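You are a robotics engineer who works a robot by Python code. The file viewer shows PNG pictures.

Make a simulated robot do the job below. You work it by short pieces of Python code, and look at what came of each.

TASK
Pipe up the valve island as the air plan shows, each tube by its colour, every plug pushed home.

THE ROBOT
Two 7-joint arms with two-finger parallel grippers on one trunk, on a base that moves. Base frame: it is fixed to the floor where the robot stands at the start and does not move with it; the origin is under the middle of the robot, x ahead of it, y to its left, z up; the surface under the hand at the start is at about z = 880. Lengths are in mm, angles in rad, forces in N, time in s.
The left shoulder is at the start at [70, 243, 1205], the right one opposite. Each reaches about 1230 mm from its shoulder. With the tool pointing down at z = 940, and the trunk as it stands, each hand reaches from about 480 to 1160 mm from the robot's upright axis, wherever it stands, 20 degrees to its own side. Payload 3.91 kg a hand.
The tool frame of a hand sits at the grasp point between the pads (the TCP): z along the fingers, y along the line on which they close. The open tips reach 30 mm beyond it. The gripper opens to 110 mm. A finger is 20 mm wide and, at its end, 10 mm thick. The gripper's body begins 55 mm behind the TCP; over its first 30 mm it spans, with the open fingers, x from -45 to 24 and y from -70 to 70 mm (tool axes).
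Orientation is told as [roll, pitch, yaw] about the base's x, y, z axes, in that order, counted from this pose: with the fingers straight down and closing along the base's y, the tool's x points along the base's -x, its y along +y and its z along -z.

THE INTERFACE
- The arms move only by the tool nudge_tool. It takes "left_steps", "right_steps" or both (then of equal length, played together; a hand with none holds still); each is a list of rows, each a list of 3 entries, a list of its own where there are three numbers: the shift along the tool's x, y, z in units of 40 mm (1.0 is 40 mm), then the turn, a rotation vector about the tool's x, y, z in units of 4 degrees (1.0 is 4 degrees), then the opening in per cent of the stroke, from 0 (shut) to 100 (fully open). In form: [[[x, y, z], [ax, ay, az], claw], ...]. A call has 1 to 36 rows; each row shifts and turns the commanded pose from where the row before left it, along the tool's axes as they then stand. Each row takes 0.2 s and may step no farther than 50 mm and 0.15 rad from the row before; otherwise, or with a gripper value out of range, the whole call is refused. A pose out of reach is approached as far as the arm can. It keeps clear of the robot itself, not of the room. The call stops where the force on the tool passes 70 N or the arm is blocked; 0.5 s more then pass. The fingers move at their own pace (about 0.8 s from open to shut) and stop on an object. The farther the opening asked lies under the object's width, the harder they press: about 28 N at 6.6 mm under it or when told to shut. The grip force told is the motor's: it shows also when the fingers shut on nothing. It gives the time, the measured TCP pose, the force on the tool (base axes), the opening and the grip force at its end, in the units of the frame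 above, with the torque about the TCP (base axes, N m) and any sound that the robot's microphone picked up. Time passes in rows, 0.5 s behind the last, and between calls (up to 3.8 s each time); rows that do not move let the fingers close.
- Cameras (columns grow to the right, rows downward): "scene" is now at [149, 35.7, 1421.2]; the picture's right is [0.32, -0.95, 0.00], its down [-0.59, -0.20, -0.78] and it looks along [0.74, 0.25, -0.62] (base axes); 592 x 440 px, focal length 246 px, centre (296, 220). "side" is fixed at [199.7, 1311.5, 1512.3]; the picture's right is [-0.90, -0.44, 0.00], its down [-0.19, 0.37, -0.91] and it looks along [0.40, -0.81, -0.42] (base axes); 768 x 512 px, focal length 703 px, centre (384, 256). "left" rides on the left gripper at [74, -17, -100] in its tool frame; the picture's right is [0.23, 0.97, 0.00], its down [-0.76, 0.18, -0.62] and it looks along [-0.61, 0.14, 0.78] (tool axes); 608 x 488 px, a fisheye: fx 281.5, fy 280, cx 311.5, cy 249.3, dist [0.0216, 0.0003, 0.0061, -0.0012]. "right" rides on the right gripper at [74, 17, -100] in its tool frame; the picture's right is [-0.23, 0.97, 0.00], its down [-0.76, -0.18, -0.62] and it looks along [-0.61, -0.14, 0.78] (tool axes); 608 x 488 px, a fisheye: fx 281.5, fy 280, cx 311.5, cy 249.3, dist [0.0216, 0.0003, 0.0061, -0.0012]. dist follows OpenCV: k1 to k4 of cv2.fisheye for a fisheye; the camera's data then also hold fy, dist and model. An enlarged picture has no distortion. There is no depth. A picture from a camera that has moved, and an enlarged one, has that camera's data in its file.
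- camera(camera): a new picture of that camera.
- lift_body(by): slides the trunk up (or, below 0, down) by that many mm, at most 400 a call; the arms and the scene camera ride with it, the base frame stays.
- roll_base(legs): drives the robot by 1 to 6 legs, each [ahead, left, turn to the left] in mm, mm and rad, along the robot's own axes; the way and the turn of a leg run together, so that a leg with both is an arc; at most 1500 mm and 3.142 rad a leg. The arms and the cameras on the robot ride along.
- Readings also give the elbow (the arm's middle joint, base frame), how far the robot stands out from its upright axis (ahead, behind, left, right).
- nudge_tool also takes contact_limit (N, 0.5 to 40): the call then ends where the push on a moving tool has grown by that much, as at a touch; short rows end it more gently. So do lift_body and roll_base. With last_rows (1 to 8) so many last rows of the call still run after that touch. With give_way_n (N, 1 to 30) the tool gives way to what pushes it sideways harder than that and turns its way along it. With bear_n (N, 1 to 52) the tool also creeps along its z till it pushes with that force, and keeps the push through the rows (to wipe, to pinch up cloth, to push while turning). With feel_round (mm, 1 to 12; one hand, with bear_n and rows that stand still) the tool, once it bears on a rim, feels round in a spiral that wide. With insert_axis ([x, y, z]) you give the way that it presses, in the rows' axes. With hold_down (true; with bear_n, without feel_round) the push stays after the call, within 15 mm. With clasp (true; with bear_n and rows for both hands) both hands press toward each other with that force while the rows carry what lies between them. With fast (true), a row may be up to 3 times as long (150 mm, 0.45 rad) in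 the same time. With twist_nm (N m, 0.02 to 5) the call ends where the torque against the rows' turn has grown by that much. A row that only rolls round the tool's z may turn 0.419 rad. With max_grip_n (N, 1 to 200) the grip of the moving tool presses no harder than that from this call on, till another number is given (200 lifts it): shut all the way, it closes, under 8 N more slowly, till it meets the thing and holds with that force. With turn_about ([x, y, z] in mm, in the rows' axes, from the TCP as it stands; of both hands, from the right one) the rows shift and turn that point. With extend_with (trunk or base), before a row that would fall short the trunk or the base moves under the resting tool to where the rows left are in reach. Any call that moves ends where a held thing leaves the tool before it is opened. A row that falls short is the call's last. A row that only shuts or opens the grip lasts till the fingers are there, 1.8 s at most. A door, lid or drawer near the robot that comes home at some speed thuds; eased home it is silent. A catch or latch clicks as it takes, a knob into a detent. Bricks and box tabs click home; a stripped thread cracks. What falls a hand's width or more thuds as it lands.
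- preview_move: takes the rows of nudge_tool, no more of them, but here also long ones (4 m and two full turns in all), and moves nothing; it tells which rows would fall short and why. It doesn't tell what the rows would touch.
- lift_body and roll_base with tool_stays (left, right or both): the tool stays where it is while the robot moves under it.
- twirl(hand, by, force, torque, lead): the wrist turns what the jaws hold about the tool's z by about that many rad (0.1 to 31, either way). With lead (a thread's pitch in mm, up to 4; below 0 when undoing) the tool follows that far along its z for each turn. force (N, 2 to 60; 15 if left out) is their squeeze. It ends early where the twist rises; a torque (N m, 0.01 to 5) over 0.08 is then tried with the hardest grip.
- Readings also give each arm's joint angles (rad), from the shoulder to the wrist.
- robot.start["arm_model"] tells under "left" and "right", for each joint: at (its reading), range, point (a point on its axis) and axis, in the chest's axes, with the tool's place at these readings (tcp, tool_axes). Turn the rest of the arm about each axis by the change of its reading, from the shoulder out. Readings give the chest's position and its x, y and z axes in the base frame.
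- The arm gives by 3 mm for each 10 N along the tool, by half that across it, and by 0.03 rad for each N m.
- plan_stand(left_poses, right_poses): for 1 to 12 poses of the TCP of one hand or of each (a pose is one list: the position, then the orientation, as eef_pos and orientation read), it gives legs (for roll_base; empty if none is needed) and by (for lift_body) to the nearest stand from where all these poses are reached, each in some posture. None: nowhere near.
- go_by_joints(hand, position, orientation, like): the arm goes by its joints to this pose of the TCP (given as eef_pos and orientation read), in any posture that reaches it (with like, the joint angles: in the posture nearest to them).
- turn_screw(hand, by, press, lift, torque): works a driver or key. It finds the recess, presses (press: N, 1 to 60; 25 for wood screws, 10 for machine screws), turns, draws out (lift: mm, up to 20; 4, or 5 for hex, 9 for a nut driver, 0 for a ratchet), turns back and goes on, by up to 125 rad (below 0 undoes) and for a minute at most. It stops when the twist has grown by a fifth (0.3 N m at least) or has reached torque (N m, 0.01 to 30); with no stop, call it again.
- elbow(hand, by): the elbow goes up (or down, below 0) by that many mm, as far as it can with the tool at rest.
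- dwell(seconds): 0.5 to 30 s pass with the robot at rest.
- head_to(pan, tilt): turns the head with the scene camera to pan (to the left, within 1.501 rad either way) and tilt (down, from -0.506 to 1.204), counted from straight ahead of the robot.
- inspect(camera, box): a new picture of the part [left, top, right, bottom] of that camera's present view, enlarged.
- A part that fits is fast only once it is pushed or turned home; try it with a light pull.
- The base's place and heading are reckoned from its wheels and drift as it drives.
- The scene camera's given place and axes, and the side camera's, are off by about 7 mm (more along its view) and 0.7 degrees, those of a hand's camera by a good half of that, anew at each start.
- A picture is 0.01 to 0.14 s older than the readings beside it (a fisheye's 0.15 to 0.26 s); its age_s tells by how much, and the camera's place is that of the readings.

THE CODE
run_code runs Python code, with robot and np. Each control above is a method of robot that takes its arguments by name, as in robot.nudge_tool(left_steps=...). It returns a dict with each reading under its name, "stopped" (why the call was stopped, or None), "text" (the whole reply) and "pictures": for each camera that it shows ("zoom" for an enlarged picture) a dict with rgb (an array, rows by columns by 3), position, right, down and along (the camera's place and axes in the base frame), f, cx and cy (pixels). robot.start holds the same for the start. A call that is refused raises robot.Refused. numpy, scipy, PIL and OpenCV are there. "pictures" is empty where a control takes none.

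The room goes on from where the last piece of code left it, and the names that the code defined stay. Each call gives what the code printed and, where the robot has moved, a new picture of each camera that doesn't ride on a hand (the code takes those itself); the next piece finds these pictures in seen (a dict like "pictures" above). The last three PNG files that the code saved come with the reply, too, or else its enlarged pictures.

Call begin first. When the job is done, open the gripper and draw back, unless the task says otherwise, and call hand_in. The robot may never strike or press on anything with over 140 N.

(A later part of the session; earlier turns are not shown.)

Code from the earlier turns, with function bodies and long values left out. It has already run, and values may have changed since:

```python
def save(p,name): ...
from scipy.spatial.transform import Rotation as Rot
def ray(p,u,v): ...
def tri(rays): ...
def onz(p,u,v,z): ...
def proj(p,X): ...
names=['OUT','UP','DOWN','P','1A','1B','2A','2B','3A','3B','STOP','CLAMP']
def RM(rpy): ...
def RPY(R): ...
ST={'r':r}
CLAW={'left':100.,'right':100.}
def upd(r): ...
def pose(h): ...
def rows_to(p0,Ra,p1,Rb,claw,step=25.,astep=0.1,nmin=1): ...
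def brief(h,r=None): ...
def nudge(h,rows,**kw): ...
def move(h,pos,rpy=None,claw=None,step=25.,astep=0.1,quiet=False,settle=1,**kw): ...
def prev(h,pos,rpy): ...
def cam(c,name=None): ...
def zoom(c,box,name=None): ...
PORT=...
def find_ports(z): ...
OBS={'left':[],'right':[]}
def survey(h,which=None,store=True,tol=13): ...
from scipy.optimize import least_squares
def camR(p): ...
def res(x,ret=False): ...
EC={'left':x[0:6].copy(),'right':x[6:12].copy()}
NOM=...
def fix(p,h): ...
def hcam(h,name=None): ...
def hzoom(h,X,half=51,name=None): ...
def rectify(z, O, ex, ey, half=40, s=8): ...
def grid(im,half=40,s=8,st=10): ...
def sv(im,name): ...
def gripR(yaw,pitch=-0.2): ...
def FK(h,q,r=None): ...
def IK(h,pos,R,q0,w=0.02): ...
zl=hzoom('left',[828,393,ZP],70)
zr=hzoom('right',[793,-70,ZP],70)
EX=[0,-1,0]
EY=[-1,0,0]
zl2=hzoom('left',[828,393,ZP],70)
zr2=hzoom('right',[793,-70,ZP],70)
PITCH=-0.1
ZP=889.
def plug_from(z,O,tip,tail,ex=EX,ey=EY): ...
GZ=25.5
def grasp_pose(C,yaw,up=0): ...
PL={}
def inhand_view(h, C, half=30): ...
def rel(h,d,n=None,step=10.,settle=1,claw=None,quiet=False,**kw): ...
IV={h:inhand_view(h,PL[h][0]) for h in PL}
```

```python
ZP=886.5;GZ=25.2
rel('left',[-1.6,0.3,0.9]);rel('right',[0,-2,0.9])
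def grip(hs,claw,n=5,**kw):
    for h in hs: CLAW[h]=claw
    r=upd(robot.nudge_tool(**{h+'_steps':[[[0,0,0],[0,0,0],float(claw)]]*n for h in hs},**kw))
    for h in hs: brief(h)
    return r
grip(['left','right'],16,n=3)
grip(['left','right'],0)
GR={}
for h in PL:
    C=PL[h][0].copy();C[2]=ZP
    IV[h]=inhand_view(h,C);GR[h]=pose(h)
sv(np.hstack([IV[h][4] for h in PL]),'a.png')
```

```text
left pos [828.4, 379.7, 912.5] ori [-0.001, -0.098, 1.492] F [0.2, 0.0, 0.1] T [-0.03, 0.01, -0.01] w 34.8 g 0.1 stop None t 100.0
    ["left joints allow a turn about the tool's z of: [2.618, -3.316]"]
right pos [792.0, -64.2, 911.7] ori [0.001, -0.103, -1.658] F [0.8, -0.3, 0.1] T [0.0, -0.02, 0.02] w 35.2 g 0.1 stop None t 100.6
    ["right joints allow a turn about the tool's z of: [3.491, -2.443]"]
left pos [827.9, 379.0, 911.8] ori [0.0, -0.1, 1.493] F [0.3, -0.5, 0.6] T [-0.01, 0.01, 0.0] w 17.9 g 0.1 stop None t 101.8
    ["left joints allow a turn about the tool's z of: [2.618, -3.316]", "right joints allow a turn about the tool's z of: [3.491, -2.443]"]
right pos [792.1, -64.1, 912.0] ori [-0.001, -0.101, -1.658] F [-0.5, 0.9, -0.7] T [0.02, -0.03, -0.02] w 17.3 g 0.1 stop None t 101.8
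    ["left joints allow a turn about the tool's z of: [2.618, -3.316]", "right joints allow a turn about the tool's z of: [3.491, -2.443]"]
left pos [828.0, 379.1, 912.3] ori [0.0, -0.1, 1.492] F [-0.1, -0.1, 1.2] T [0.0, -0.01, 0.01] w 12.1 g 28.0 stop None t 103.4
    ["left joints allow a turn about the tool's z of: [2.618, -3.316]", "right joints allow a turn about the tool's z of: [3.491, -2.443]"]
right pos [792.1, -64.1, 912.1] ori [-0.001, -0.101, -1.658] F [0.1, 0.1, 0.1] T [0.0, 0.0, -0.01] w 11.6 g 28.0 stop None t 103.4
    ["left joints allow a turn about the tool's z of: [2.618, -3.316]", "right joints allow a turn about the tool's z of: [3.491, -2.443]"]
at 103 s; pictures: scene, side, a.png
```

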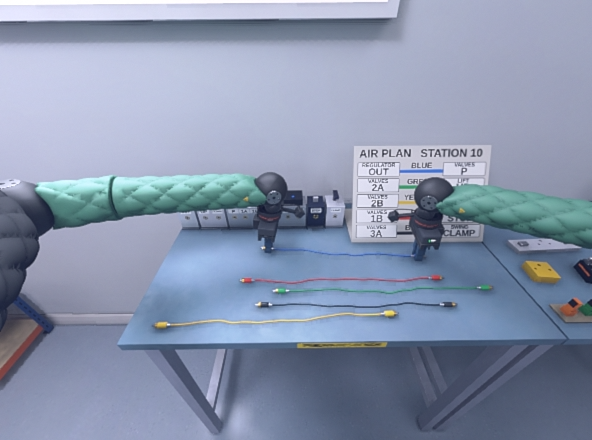

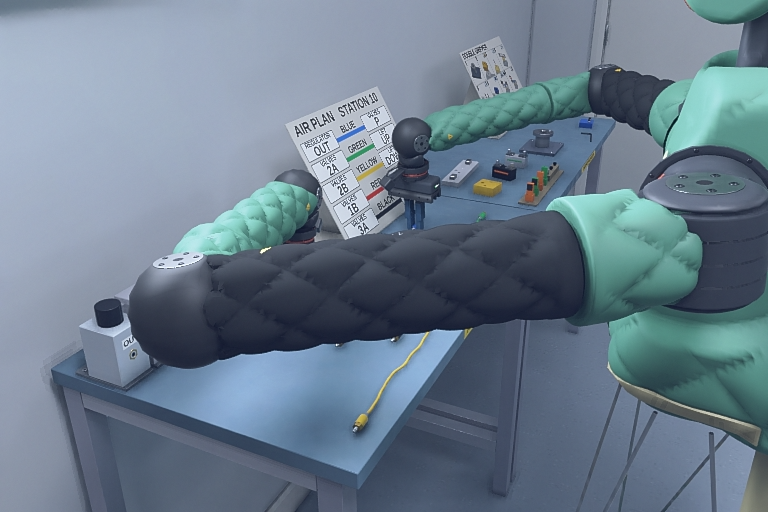

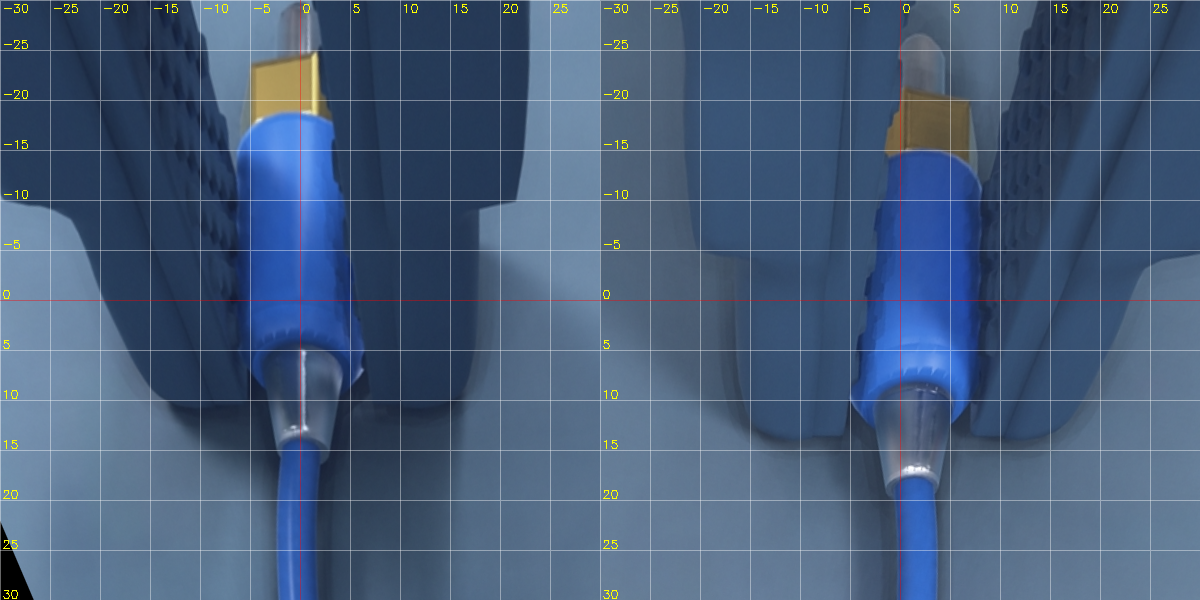

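```python
MOUNT={}
for h in NOM:
    Rm=Rot.from_matrix(np.array([ob['R'].T@camR(ob['cam']) for ob in OBS[h]])).mean().as_matrix()
    t=np.array([74.,-17 if h=='left' else 17,-100.5])
    MOUNT[h]=(t+Rm@EC[h][:3],Rm@Rot.from_rotvec(EC[h][3:]).as_matrix())
def intool(z,h):
    q=dict(z);q['position']=MOUNT[h][0];q['right'],q['down'],q['along']=MOUNT[h][1].T;return q
def tzoom(h,Xt,half=51,name=None):
    p=intool(cam(h),h);u,v=proj(p,Xt)
    u=np.clip(u,half,608-half);v=np.clip(v,half,488-half)
    return intool(zoom(h,[u-half,v-half,u+half,v+half],name),h)
FT=RM([0,PITCH,0]).T@np.array([1.,0,0]);UT=RM([0,PITCH,0]).T@np.array([0,0,1.]);LT=np.array([0,1.,0])
def held_view(h,half=35):
    O=np.array([0,0,GZ]);z=tzoom(h,O+FT*5,60)
    return grid(rectify(z,O,-LT,-FT,half,9),half,9,5)
def move2(tg,step=20.,astep=0.08,settle=1,**kw):
    P={h:pose(h) for h in tg};Rb={h:(RM(tg[h][1]) if np.ndim(tg[h][1])==1 else tg[h][1]) for h in tg}
    n=max(len(rows_to(*P[h],np.array(tg[h][0],float),Rb[h],0,step,astep)) for h in tg)
    rows={h:rows_to(*P[h],np.array(tg[h][0],float),Rb[h],CLAW[h],step,astep,n)+[[[0,0,0],[0,0,0],float(CLAW[h])]]*settle for h in tg}
    for i in range(0,n+settle,36):
        r=upd(robot.nudge_tool(**{h+'_steps':rows[h][i:i+36] for h in tg},**kw))
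        if r['stopped']: break
    for h in tg: brief(h)
    return r
v0=[held_view(h) for h in PL]
move2({'left':([825,372,960],[0,PITCH,1.492]),'right':([792,-50,960],[0,PITCH,-1.658])},step=10)
move2({'left':([840,400,1030],[0,PITCH,0.8]),'right':([810,60,1030],[0,PITCH,-0.8])})
move2({'left':([840,640,1030],[0,PITCH,0]),'right':([830,390,1030],[0,PITCH,0])})
v1=[held_view(h) for h in PL]
sv(np.vstack([np.hstack(v0),np.hstack(v1)]),'a.png')
```

```text
left pos [824.8, 372.1, 960.9] ori [0.0, -0.1, 1.493] F [0.3, -0.1, 0.5] T [0.01, 0.0, -0.01] w 12.1 g 28.0 stop None t 104.9
    ["left joints allow a turn about the tool's z of: [2.618, -3.316]", "right joints allow a turn about the tool's z of: [3.491, -2.443]"]
right pos [790.8, -49.1, 959.0] ori [-0.001, -0.101, -1.658] F [0.2, -0.9, -0.2] T [0.01, -0.02, 0.0] w 11.6 g 27.9 stop None t 104.9
    ["left joints allow a turn about the tool's z of: [2.618, -3.316]", "right joints allow a turn about the tool's z of: [3.491, -2.443]"]
left pos [841.0, 400.3, 1028.4] ori [-0.004, -0.095, 0.803] F [0.6, 0.8, -1.3] T [-0.05, -0.01, 0.01] w 12.1 g 27.6 stop None t 107.7
    ["left joints allow a turn about the tool's z of: [1.92, -4.014]", "right joints allow a turn about the tool's z of: [4.189, -1.745]"]
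right pos [808.4, 60.1, 1027.9] ori [0.0, -0.104, -0.807] F [-0.6, 0.0, -1.2] T [0.01, -0.01, 0.0] w 11.6 g 28.1 stop None t 107.7
    ["left joints allow a turn about the tool's z of: [1.92, -4.014]", "right joints allow a turn about the tool's z of: [4.189, -1.745]"]
left pos [841.0, 643.6, 1031.9] ori [-0.001, -0.104, 0.002] F [-0.3, 0.2, 0.4] T [0.0, -0.02, 0.02] w 12.1 g 28.0 stop None t 112.6
    ["left joints allow a turn about the tool's z of: [0.698, -5.236]", "right joints allow a turn about the tool's z of: [4.712, -1.222]"]
right pos [831.2, 390.2, 1032.2] ori [0.002, -0.102, 0.007] F [1.3, -0.5, 0.7] T [-0.01, 0.0, 0.02] w 11.6 g 27.8 stop None t 112.6
    ["left joints allow a turn about the tool's z of: [0.698, -5.236]", "right joints allow a turn about the tool's z of: [4.712, -1.222]"]
at 113 s; pictures: scene, side, a.png
```

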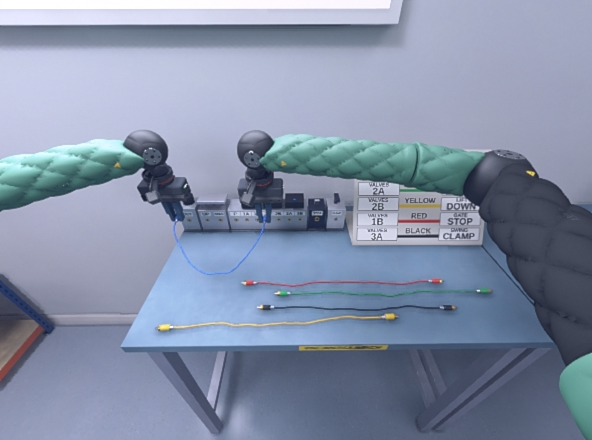

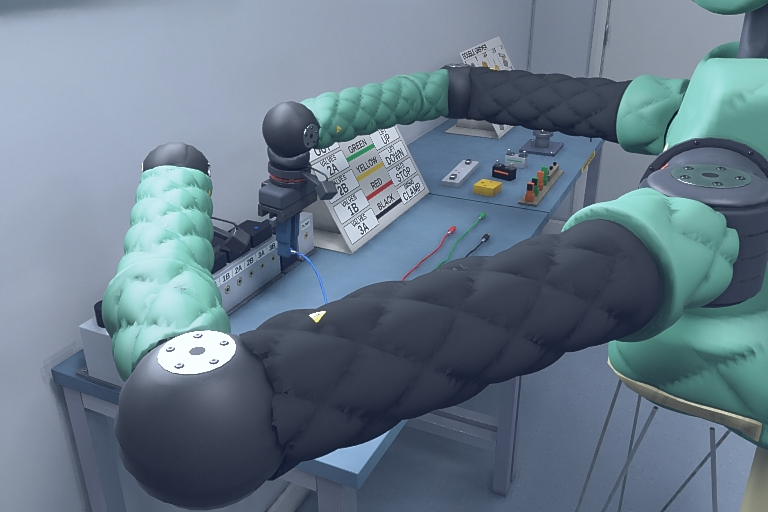

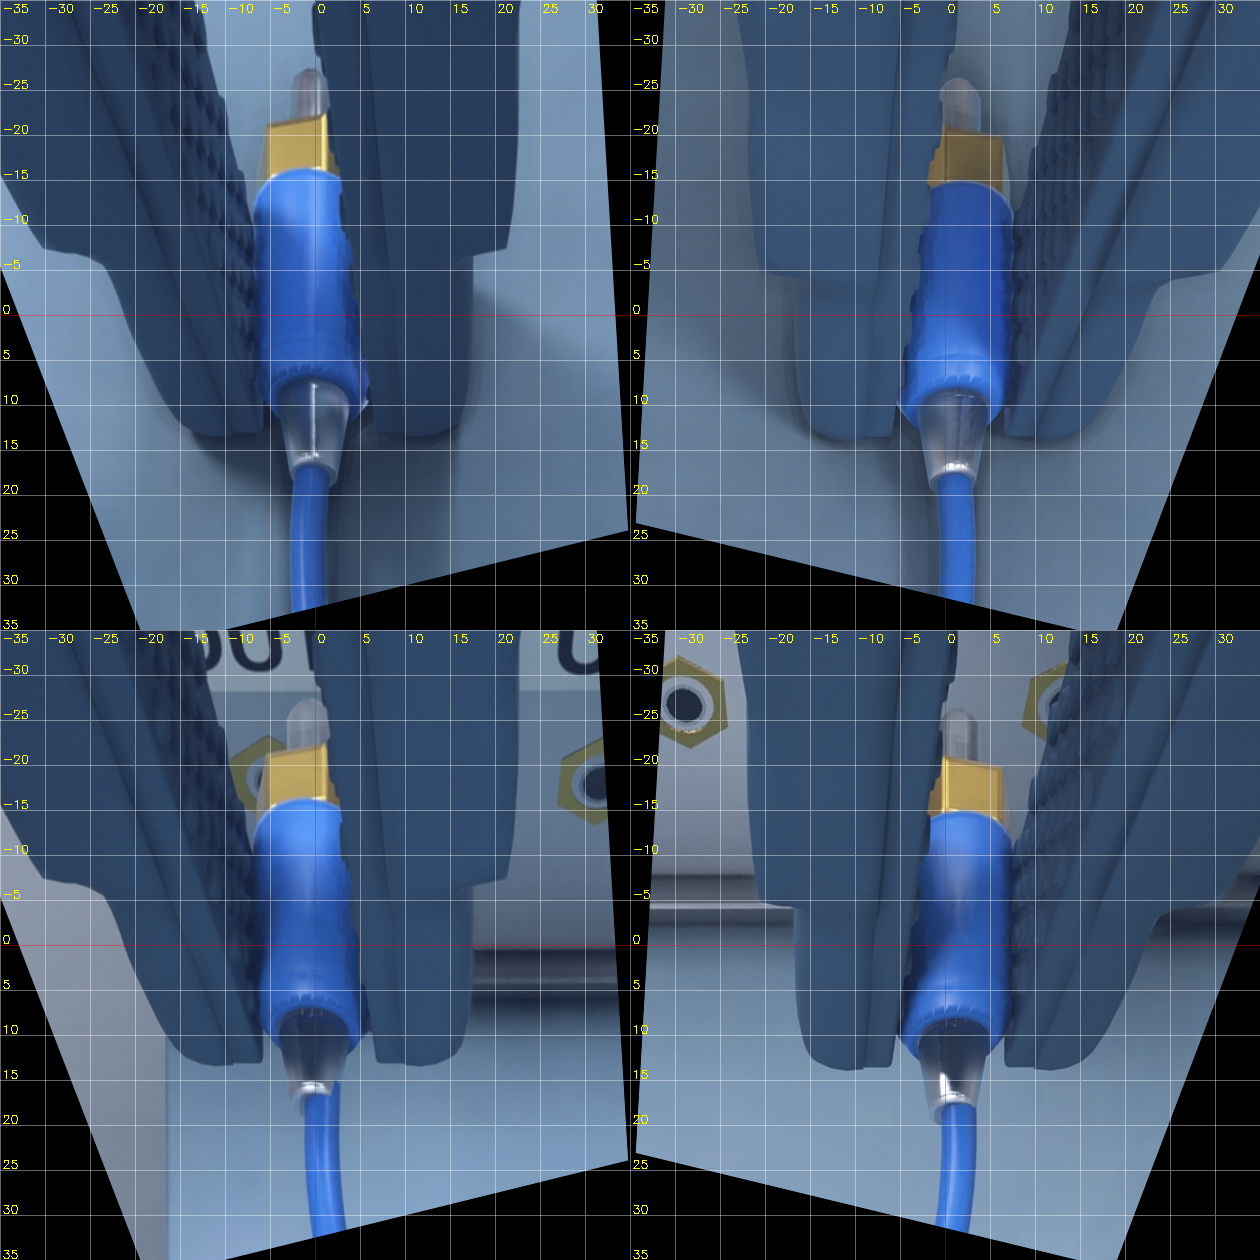

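```python
YAW=0.006
AX=np.array([np.cos(YAW),np.sin(YAW),0]);LAT=np.array([-np.sin(YAW),np.cos(YAW),0]);UPV=np.array([0,0,1.])
RI=RM([0,PITCH,YAW])
def nose_t(lat,fwd): return np.array([0,0,GZ])-LT*lat+FT*fwd
NOSE={'left':nose_t(-0.7,27.3),'right':nose_t(1.5,26.2)}
def pre(h,n,gap): return PORT[n]-AX*gap-RI@NOSE[h],RI
def locate(h,target,verbose=True):
    # translation-only fit of the hand to the visible ports; returns port - nose in (ax,lat,up)
    p,R=pose(h);pc=intool(cam(h),h);obs={}
    for n in sorted(names,key=lambda k:abs(PORT[k][1]-p[1])):
        if n in obs: continue
        Xt=R.T@(PORT[n]-p);c=(Xt-pc['position'])@pc['along']/np.linalg.norm(Xt-pc['position'])
        if c<0.66: continue
        u,v=proj(pc,Xt)
        if not(52<u<556 and 52<v<436): continue
        z=intool(zoom(h,[u-51,v-51,u+51,v+51]),h)
        for a,b,A in find_ports(z):
            o,d=ray(z,a,b);ow=p+R@o;dw=R@d;Y=ow+dw*(PORT[n][0]-ow[0])/dw[0]
            m=min(names,key=lambda k:np.linalg.norm(PORT[k]-Y))
            if np.linalg.norm(PORT[m]-Y)<10 and m not in obs: obs[m]=(o,d)
    def f(x):
        R2=Rot.from_rotvec(x[3:]).as_matrix()@R;out=[]
        for m,(o,d) in obs.items():
            q=R2.T@(PORT[m]-p-x[:3])-o;q/=np.linalg.norm(q);out+=list(np.cross(q,d)/0.0006)
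        return np.array(out+list(x[:3]/1.5)+list(x[3:]/0.003))
    s=least_squares(f,np.zeros(6),loss='soft_l1');x=s.x
    R2=Rot.from_rotvec(x[3:]).as_matrix()@R
    e=PORT[target]-(p+x[:3]+R2@NOSE[h]);e=np.array([e@AX,e@LAT,e@UPV])
    if verbose: print(h,target,'seen',list(obs),'dp',x[:3],'ori',RPY(R2),'port-nose',e,'res',round(float(np.abs(s.fun[:-6]).max()),2) if obs else None)
    return e
move2({'left':pre('left','OUT',15),'right':([860,420,975],RI)},step=12)
upd(robot.dwell(seconds=0.5))
e=locate('left','OUT')
cam('left','a.png');z=tzoom('left',NOSE['left'],51,'b.png');cam('right','c.png');
```

```text
left pos [891.1, 656.4, 954.0] ori [0.005, -0.1, 0.002] F [-0.3, 0.8, -0.3] T [-0.03, 0.0, -0.01] w 12.1 g 27.9 stop None t 115.0
    ["left joints allow a turn about the tool's z of: [0.524, -5.236]", "right joints allow a turn about the tool's z of: [4.887, -1.222]"]
right pos [858.6, 419.4, 976.7] ori [0.002, -0.102, 0.007] F [-0.4, 0.2, 0.1] T [0.02, 0.02, -0.02] w 11.6 g 28.0 stop None t 115.0
    ["left joints allow a turn about the tool's z of: [0.524, -5.236]", "right joints allow a turn about the tool's z of: [4.887, -1.222]"]
left OUT seen ['UP', 'DOWN', 'P', '1A'] dp [ 0.603  0.1   -1.324] ori [ 0.007 -0.1    0.002] port-nose [14.94   4.279  0.759] res 0.21
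at 115 s; pictures: scene, side, a.png, b.png, c.png
```

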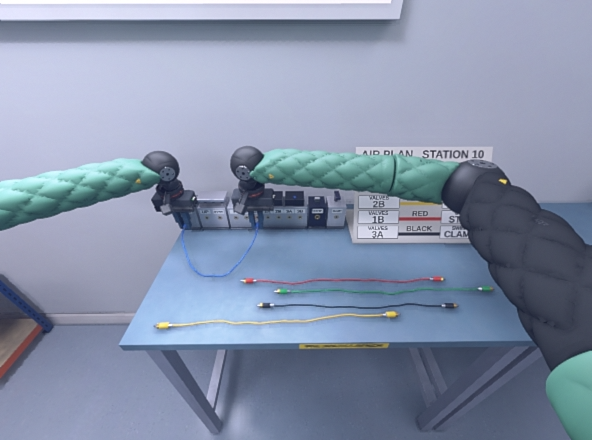

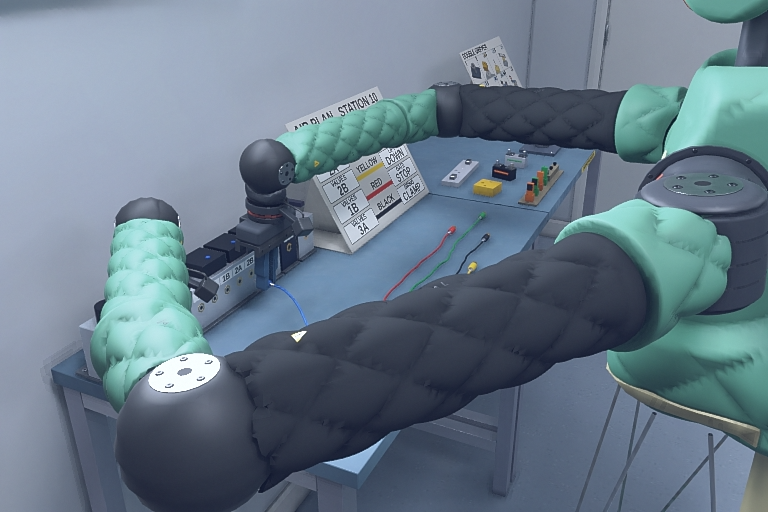

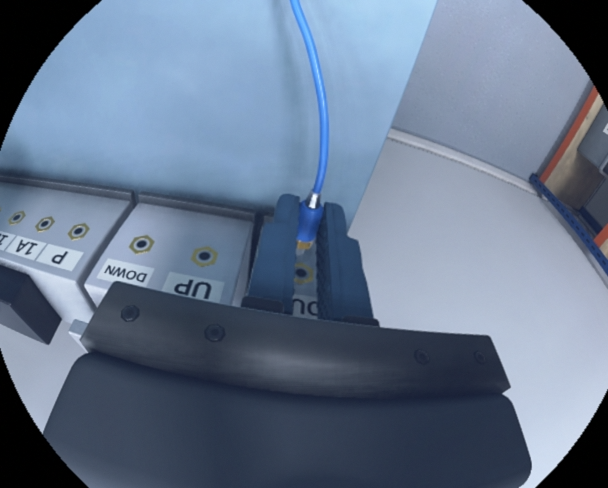

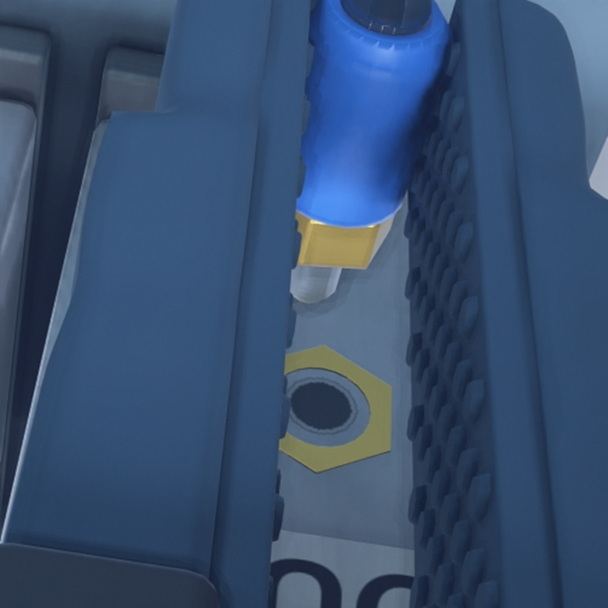

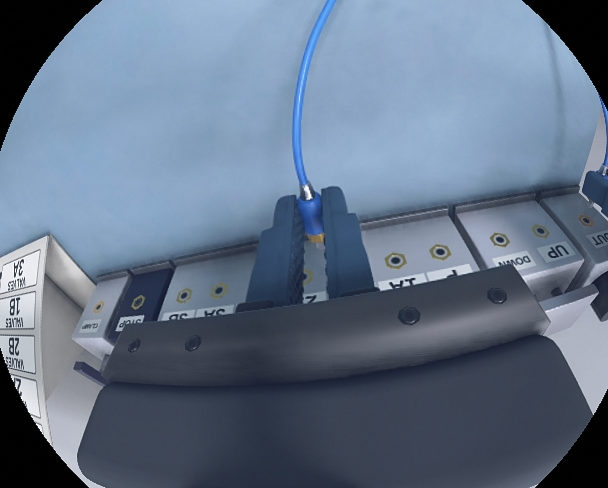

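```python
def servo(h,n,gap,tol=0.5,it=4):
    for i in range(it):
        e=locate(h,n);d=AX*(e[0]-gap)+LAT*e[1]+UPV*e[2]
        if np.hypot(e[1],e[2])<tol and abs(e[0]-gap)<1: break
        rel(h,d,step=4,settle=2,quiet=True)
    return e
def face_view(h,e,half=15,s=16):
    p,R=pose(h);z=tzoom(h,NOSE[h],51)
    O=NOSE[h]+FT*e[0]
    return grid(rectify(z,O,-LT,-UT,half,s),half,s,5)
NOSE={'left':nose_t(-0.7,26.7),'right':nose_t(1.5,25.6)}
e=servo('left','OUT',4)
brief('left')
sv(face_view('left',e),'a.png')
zoom('scene',[140,160,240,234],'b.png')
zoom('right',[520,130,608,300],'c.png');
```

```text
left OUT seen ['UP', 'DOWN', 'P', '1A'] dp [ 0.602  0.1   -1.321] ori [ 0.007 -0.1    0.002] port-nose [15.54   4.276  0.756] res 0.22
left OUT seen ['UP', 'DOWN'] dp [ 0.862 -1.294  0.951] ori [ 0.005 -0.1    0.001] port-nose [ 4.446 -0.125 -0.524] res 0.27
left OUT seen ['UP', 'DOWN'] dp [ 0.804 -0.737  1.142] ori [ 0.006 -0.1    0.001] port-nose [ 4.6   -0.581 -0.715] res 0.42
left OUT seen ['UP', 'DOWN'] dp [-0.015 -0.754  0.298] ori [ 0.006 -0.1    0.001] port-nose [ 4.424 -0.561  1.434] res 0.32
left pos [902.5, 662.4, 953.3] ori [0.005, -0.1, 0.002] F [-0.1, -0.1, -0.3] T [0.01, 0.01, 0.01] w 12.1 g 28.4 stop None t 118.8
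    ["left joints allow a turn about the tool's z of: [0.524, -5.411]"]
at 119 s; pictures: scene, side, a.png, b.png, c.png
```

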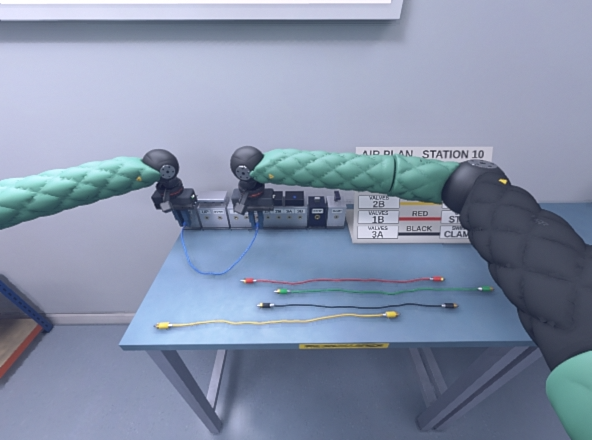

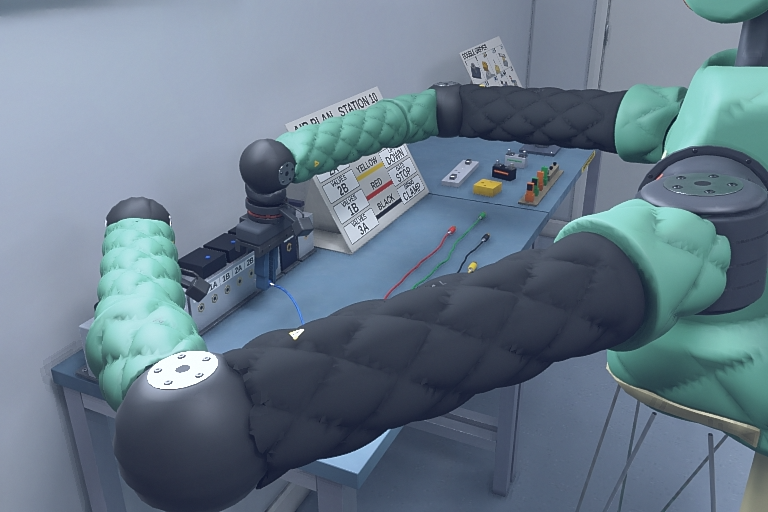

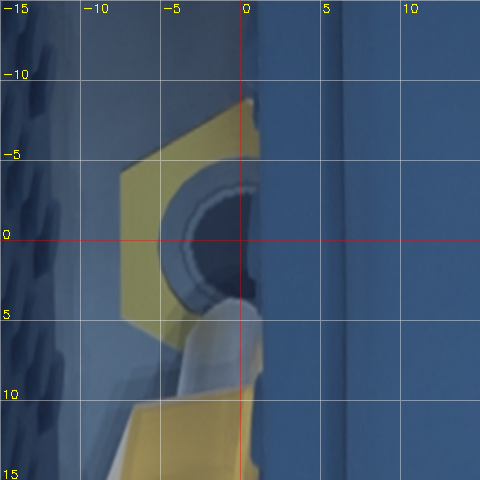

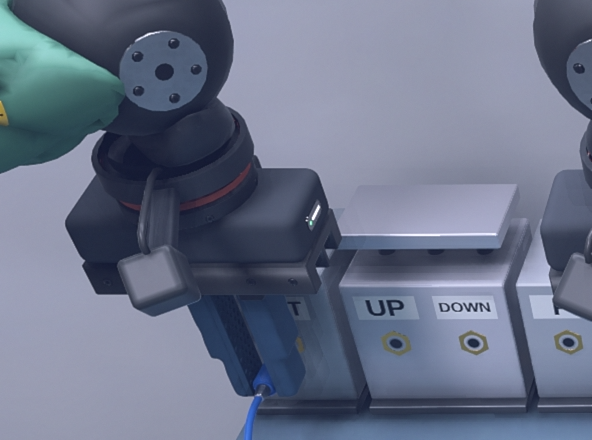

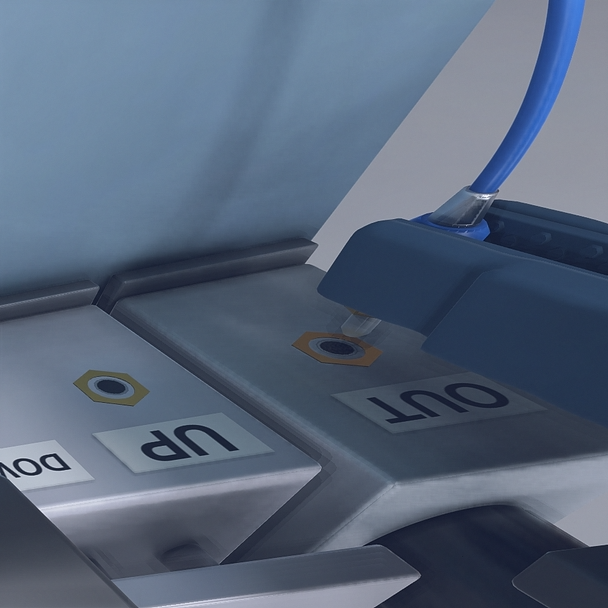

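```python
p0=pose('left')[0]
r=rel('left',AX*12,step=0.8,contact_limit=8,settle=0)
r=upd(robot.dwell(seconds=0.5));print(r['left_mean force'],pose('left')[0]-p0)
e=locate('left','OUT')
tzoom('left',NOSE['left'],51,'a.png');zoom('right',[520,130,608,300],'c.png');
```

```text
left pos [912.3, 661.6, 952.5] ori [0.009, -0.089, 0.007] F [-1.4, 1.8, 0.2] T [0.02, 0.04, 0.07] w 12.1 g 28.1 stop stopped in row 15 (left hand): the force on the tool changed by as much as was asked; the commanded pose now lies on the row's line, as far along as the tool got t 122.4
    ["left joints allow a turn about the tool's z of: [0.524, -5.411]", "stopped in row 15 (left hand): the force on the tool changed by as much as was asked; the commanded pose now lies on the row's line, as far along as the tool got"]
[-1.04, 2.45, -0.12] [ 9.6 -0.5 -1.1]
left OUT seen ['UP', 'DOWN'] dp [ 1.671 -0.424 -0.568] ori [ 0.001 -0.098 -0.001] port-nose [-6.513 -0.235  1.761] res 0.38
at 123 s; pictures: scene, side, a.png, c.png
```

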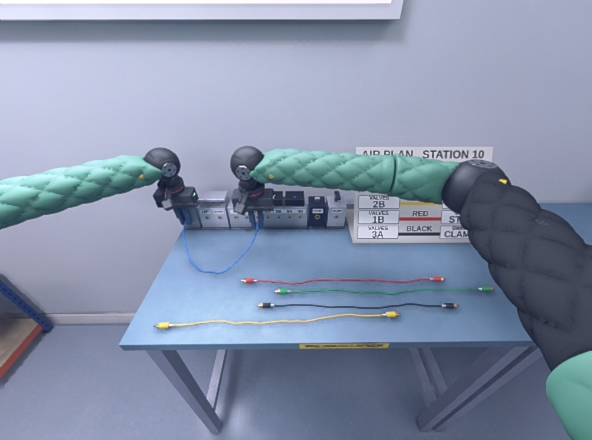

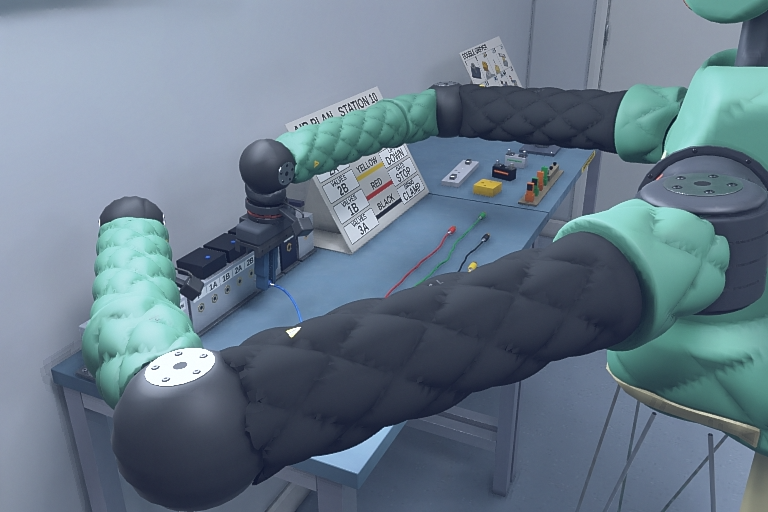

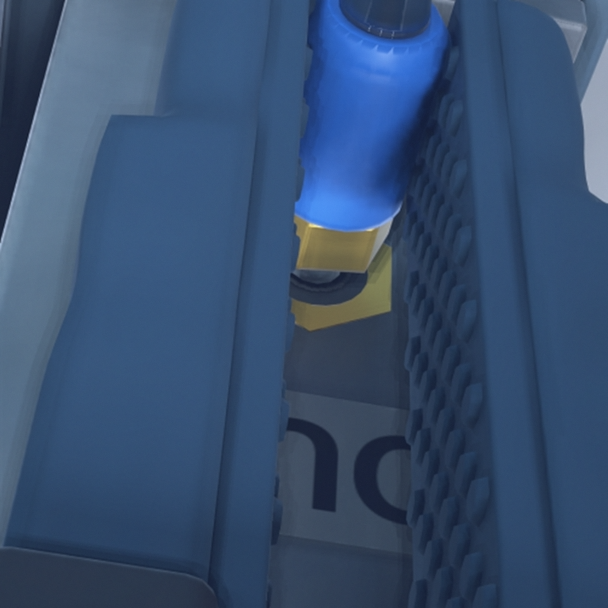

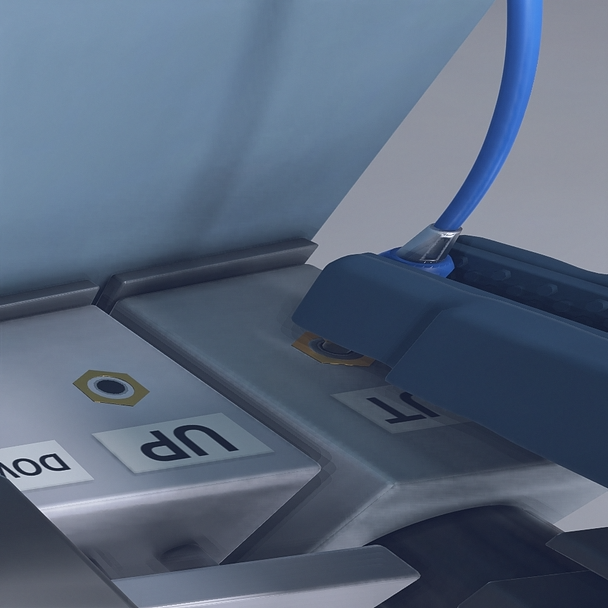

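```python
r=rel('left',AX*8,step=0.5,contact_limit=22,settle=0)
print(r['text'])
r=upd(robot.dwell(seconds=0.5));print(r['left_mean force'],pose('left')[0]-p0)
e=locate('left','OUT')
tzoom('left',NOSE['left'],51,'a.png');zoom('right',[520,130,608,300],'c.png');
```

```text
left pos [916.8, 662.4, 953.3] ori [0.004, -0.087, 0.004] F [-11.5, 4.2, -1.3] T [0.06, 0.33, 0.09] w 12.1 g 27.4 stop None t 126.4
    ["left joints allow a turn about the tool's z of: [0.524, -5.411]", 'heard: snap']
time_s: 126.4
left_eef_pos: [916.8, 662.4, 953.3]
left_orientation: [0.004, -0.087, 0.004]
left_contact_force: [-11.5, 4.2, -1.3]
left_wrist_torque: [0.06, 0.33, 0.09]
left_gripper_width: 12.1
left_grasp_force: 27.4
left_joint angles: [1.471, 1.011, -1.55, 1.778, -1.709, 1.456, -2.361]
left_elbow: [508.3, 977.3, 1179.7]
right_eef_pos: [858.5, 419.6, 976.7]
right_orientation: [0.002, -0.102, 0.007]
right_contact_force: [0.4, -0.1, -0.5]
right_wrist_torque: [0.0, -0.02, -0.01]
right_gripper_width: 11.6
right_grasp_force: 28.0
right_joint angles: [1.492, 0.304, -1.545, 1.719, -1.752, 1.562, -1.737]
right_elbow: [713.2, -72.9, 1173.0]
left joints allow a turn about the tool's z of: [0.524, -5.411]
trunk travel left (down, up): [-655.0, 285.0]
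robot x, y, heading: [117.8, 296.7, 0.0]
stands out: [843.0, 270.0, 770.0, 434.0]
chest position: [128.5, 301.2, 1209.5]
chest axes: [[1.0, -0.0014, -0.0094], [0.0014, 1.0, -0.0036], [0.0094, 0.0036, 0.9999]]
head pan, tilt: [0.002, 0.648]
heard: snap
[-10.73, 3.5, -1.26] [14.3  0.   0.1]
left OUT seen ['UP', 'DOWN'] dp [ 1.15  -0.861 -0.376] ori [ 0.005 -0.086  0.004] port-nose [-10.386  -0.521   0.714] res 0.22
at 127 s; pictures: scene, side, a.png, c.png
```

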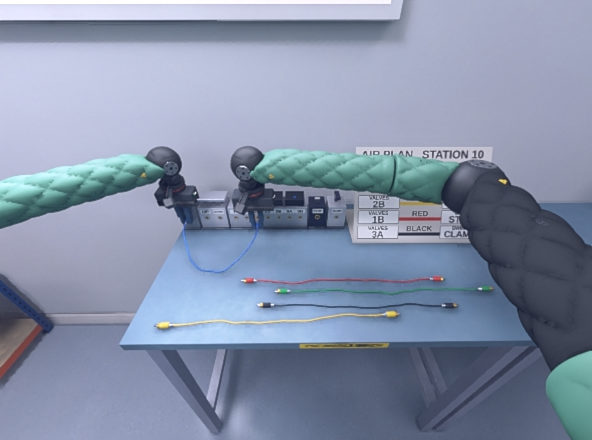

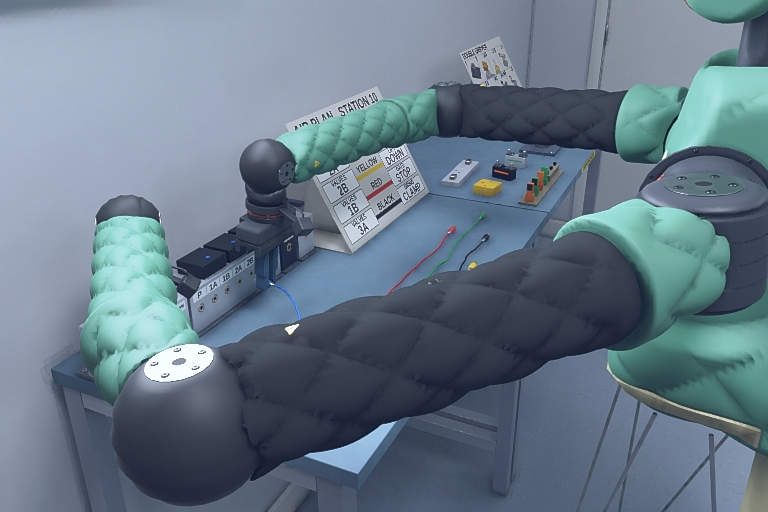

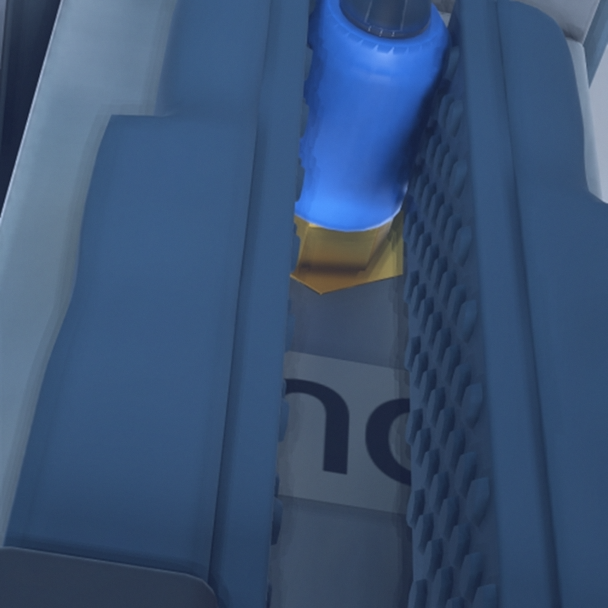

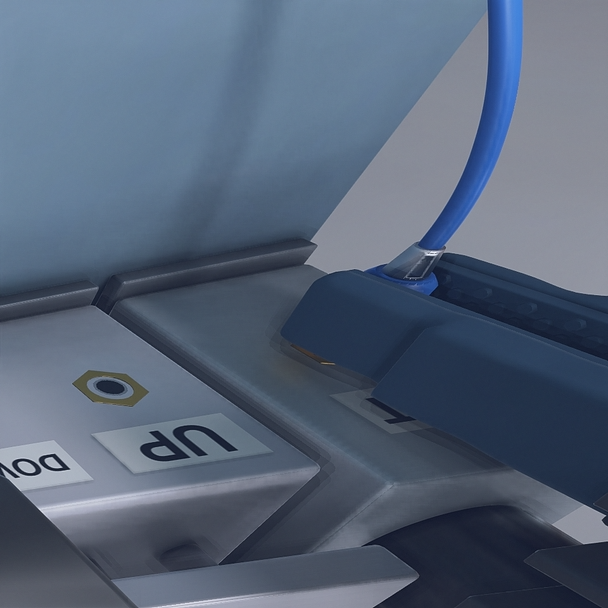

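```python
def mf(h):
    r=upd(robot.dwell(seconds=0.5));return np.array(r[h+'_mean force'])
r=rel('left',AX*2,step=0.5,contact_limit=12,settle=0);print(mf('left'),pose('left')[0]-p0)
for i in range(7):
    rel('left',-AX*1.2,quiet=True);F=mf('left');print(F,pose('left')[0]-p0, 'heard' in ST['r']['text'])
    if F[0]>2.5: break
e=locate('left','OUT')
tzoom('left',NOSE['left'],51,'a.png');
```

```text
left pos [916.9, 662.4, 953.5] ori [0.002, -0.082, 0.005] F [-19.8, 2.8, -0.4] T [0.05, 0.47, 0.06] w 12.1 g 28.1 stop None t 127.9
    ["left joints allow a turn about the tool's z of: [0.524, -5.411]"]
[-18.86   2.63  -0.69] [14.5  0.   0.2]
[-16.01   3.05  -0.81] [14.4  0.   0.1] False
[-11.42   2.83  -1.43] [14.4  0.   0.1] False
[-7.11  3.43 -1.42] [14.3  0.   0. ] False
[-0.46  3.54 -2.4 ] [14.1  0.  -0.1] False
[ 2.71  1.55 -2.8 ] [14.   0.1 -0.2] False
left OUT seen ['UP', 'DOWN'] dp [ 1.24  -0.818 -0.496] ori [ 0.001 -0.099  0.002] port-nose [-10.507  -0.497   0.76 ] res 0.26
at 133 s; pictures: scene, side, a.png
```

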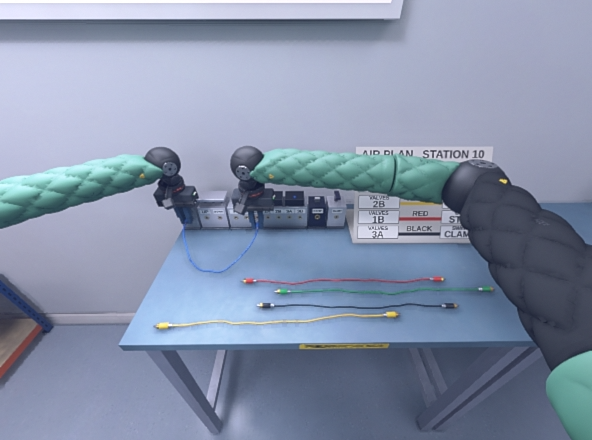

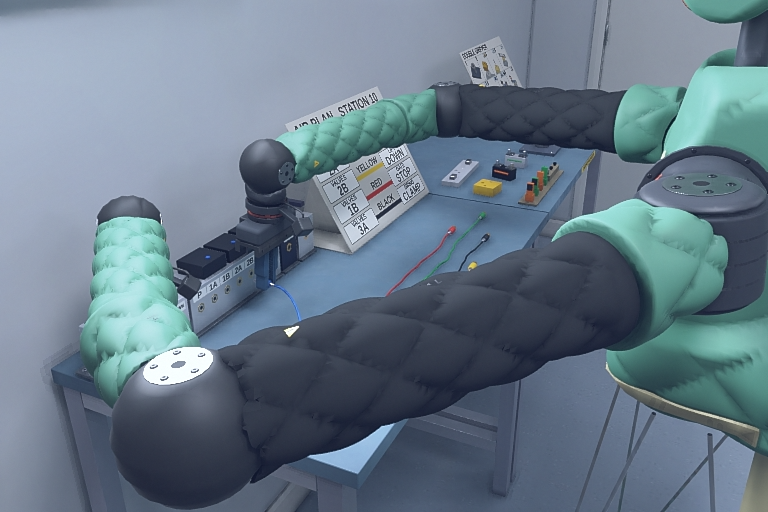

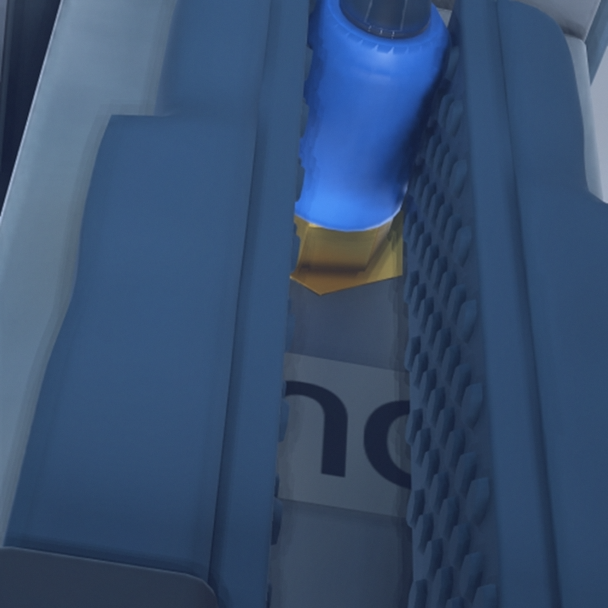

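```python
def release(h):
    grip([h],21,n=4)
    rel(h,[-4,0,45],step=8,quiet=True,contact_limit=8)
    rel(h,[-35,0,45],step=15)
rel('left',AX*1.0,quiet=True)
release('left')
move('left',[800,740,1060],[0,PITCH,0],claw=32)
move('right',*pre('right','P',15),step=12)
e=servo('right','P',4,tol=0.7,it=3)
e=locate('right','P')
sv(face_view('right',e),'a.png')
hzoom('left',PORT['OUT']-AX*15,51,'b.png');
```

```text
left pos [917.8, 661.0, 953.7] ori [0.0, -0.097, 0.004] F [-0.4, 1.0, 0.0] T [0.0, -0.01, -0.01] w 22.9 g 0.1 stop None t 135.1
    ["left joints allow a turn about the tool's z of: [0.524, -5.411]"]
left pos [878.1, 662.0, 1042.6] ori [0.0, -0.097, 0.004] F [0.2, -0.1, 0.2] T [-0.01, 0.04, 0.0] w 22.9 g 0.0 stop None t 139.0
    ["left joints allow a turn about the tool's z of: [0.524, -5.236]"]
left pos [801.3, 737.9, 1060.6] ori [0.003, -0.095, -0.005] F [-0.4, 0.2, 0.2] T [-0.01, -0.02, 0.0] w 35.6 g 0.2 stop None t 140.9
    ["left joints allow a turn about the tool's z of: [0.524, -5.411]"]
right pos [892.7, 505.4, 954.0] ori [0.002, -0.102, 0.007] F [-0.2, 0.0, -0.4] T [0.02, 0.05, 0.01] w 11.6 g 28.4 stop None t 143.1
    ["right joints allow a turn about the tool's z of: [5.061, -1.222]"]
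right P seen ['DOWN', '2A', '1B', 'UP', '3A', '2B', 'STOP', '3B'] dp [ 0.921 -0.302 -0.191] ori [ 0.002 -0.102  0.006] port-nose [15.485 -0.978 -0.457] res 0.47
right P seen ['DOWN', '1B', 'UP', '2B', '2A', '3B', '3A'] dp [0.85  0.928 0.001] ori [ 0.003 -0.102  0.006] port-nose [ 2.663  0.537 -0.949] res 0.69
right P seen ['DOWN', '1B', 'UP', '2B', '2A', '3B', '3A'] dp [ 1.211 -0.549 -0.124] ori [ 0.003 -0.102  0.006] port-nose [ 3.997 -0.496 -0.224] res 0.44
right P seen ['DOWN', '1B', 'UP', '2B', '2A', '3B', '3A'] dp [ 1.214 -0.547 -0.127] ori [ 0.003 -0.102  0.006] port-nose [ 3.994 -0.497 -0.221] res 0.44
at 145 s; pictures: scene, side, a.png, b.png
```

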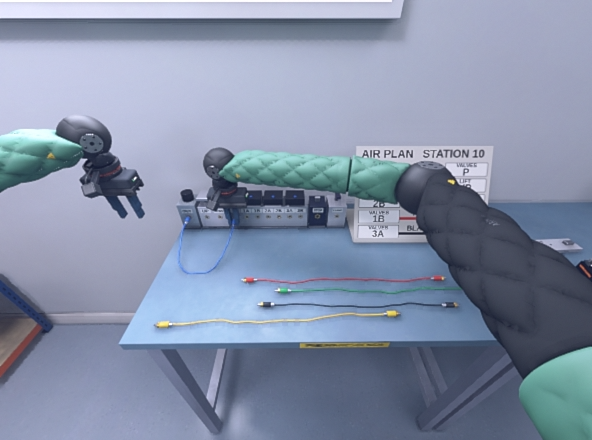

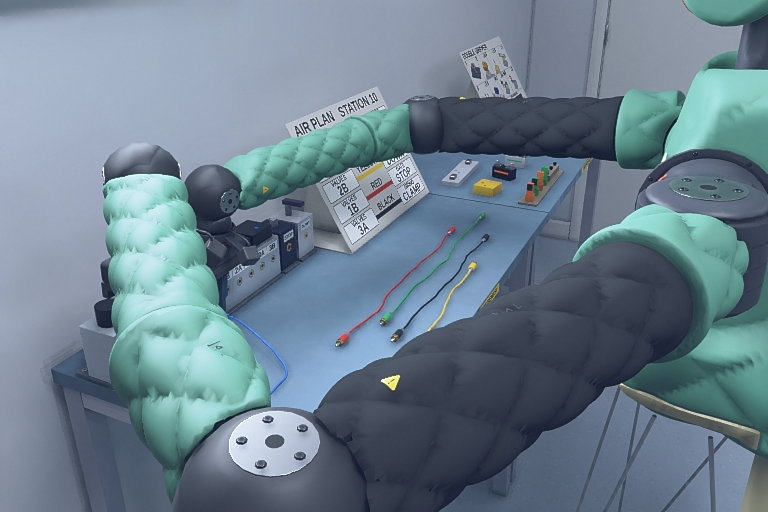

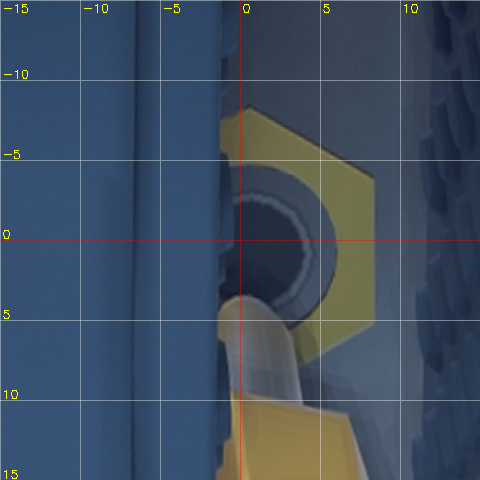

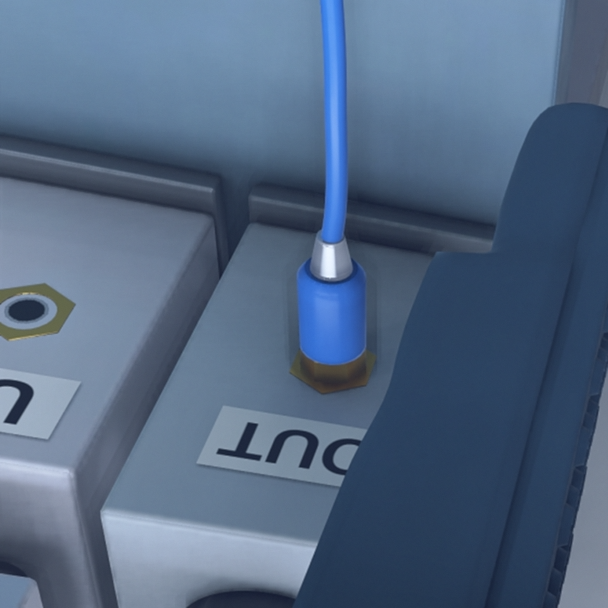

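```python
def heard(r): return [l for l in r['text'].split('\n') if l.startswith('heard')]
def q_rel(h,d,**kw):
    p,R=pose(h);d=np.array(d,float);step=kw.pop('step',10.);settle=kw.pop('settle',0)
    n=int(max(1,np.ceil(np.linalg.norm(d)/step)))
    rows=[[list(map(float,R.T@d/n/40)),[0,0,0],float(CLAW[h])]]*n+[[[0,0,0],[0,0,0],float(CLAW[h])]]*settle
    return nudge(h,rows,**kw)
def insert(h,n,gap):
    snaps=[]
    r=q_rel(h,AX*(gap+8),step=0.8,contact_limit=8);snaps+=heard(r)
    F=mf(h);e=locate(h,n,False);print('fed: stop',bool(r['stopped']),'F',F,'port-nose',e,snaps)
    if e[0]>-3.5: print('NOT IN THE BORE');return False
    for k in range(4):
        r=q_rel(h,AX*(7 if k==0 else 2.5),step=0.5,contact_limit=22);snaps+=heard(r)
        F=mf(h);snaps+=heard(ST['r']);e=locate(h,n,False);print('push: stop',bool(r['stopped']),'F',F,'port-nose',e,snaps)
        if snaps and F[0]<-12: break
        if F[0]<-26: break
    if not snaps: print('NO SNAP');return False
    if F[0]<-6: q_rel(h,-AX*(-F[0]-4)/3.7,step=1,settle=1);F=mf(h)
    for i in range(8):
        q_rel(h,-AX*0.9,settle=1);F=mf(h)
        if F[0]>2.5: break
    e=locate(h,n,False);print('pull: F',F,'port-nose',e,heard(ST['r']))
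    ok=F[0]>2.5 and e[0]<-8.5
    q_rel(h,AX*(F[0]/3.5+0.3),settle=1);print('rest F',mf(h))
    return ok
ok=insert('right','P',4);print(ok)
tzoom('right',NOSE['right'],51,'a.png');
```

```text
fed: stop True F [-0.27 -1.63  0.8 ] port-nose [-0.915  0.435  0.795] []
NOT IN THE BORE
False
at 147 s; pictures: scene, side, a.png
```

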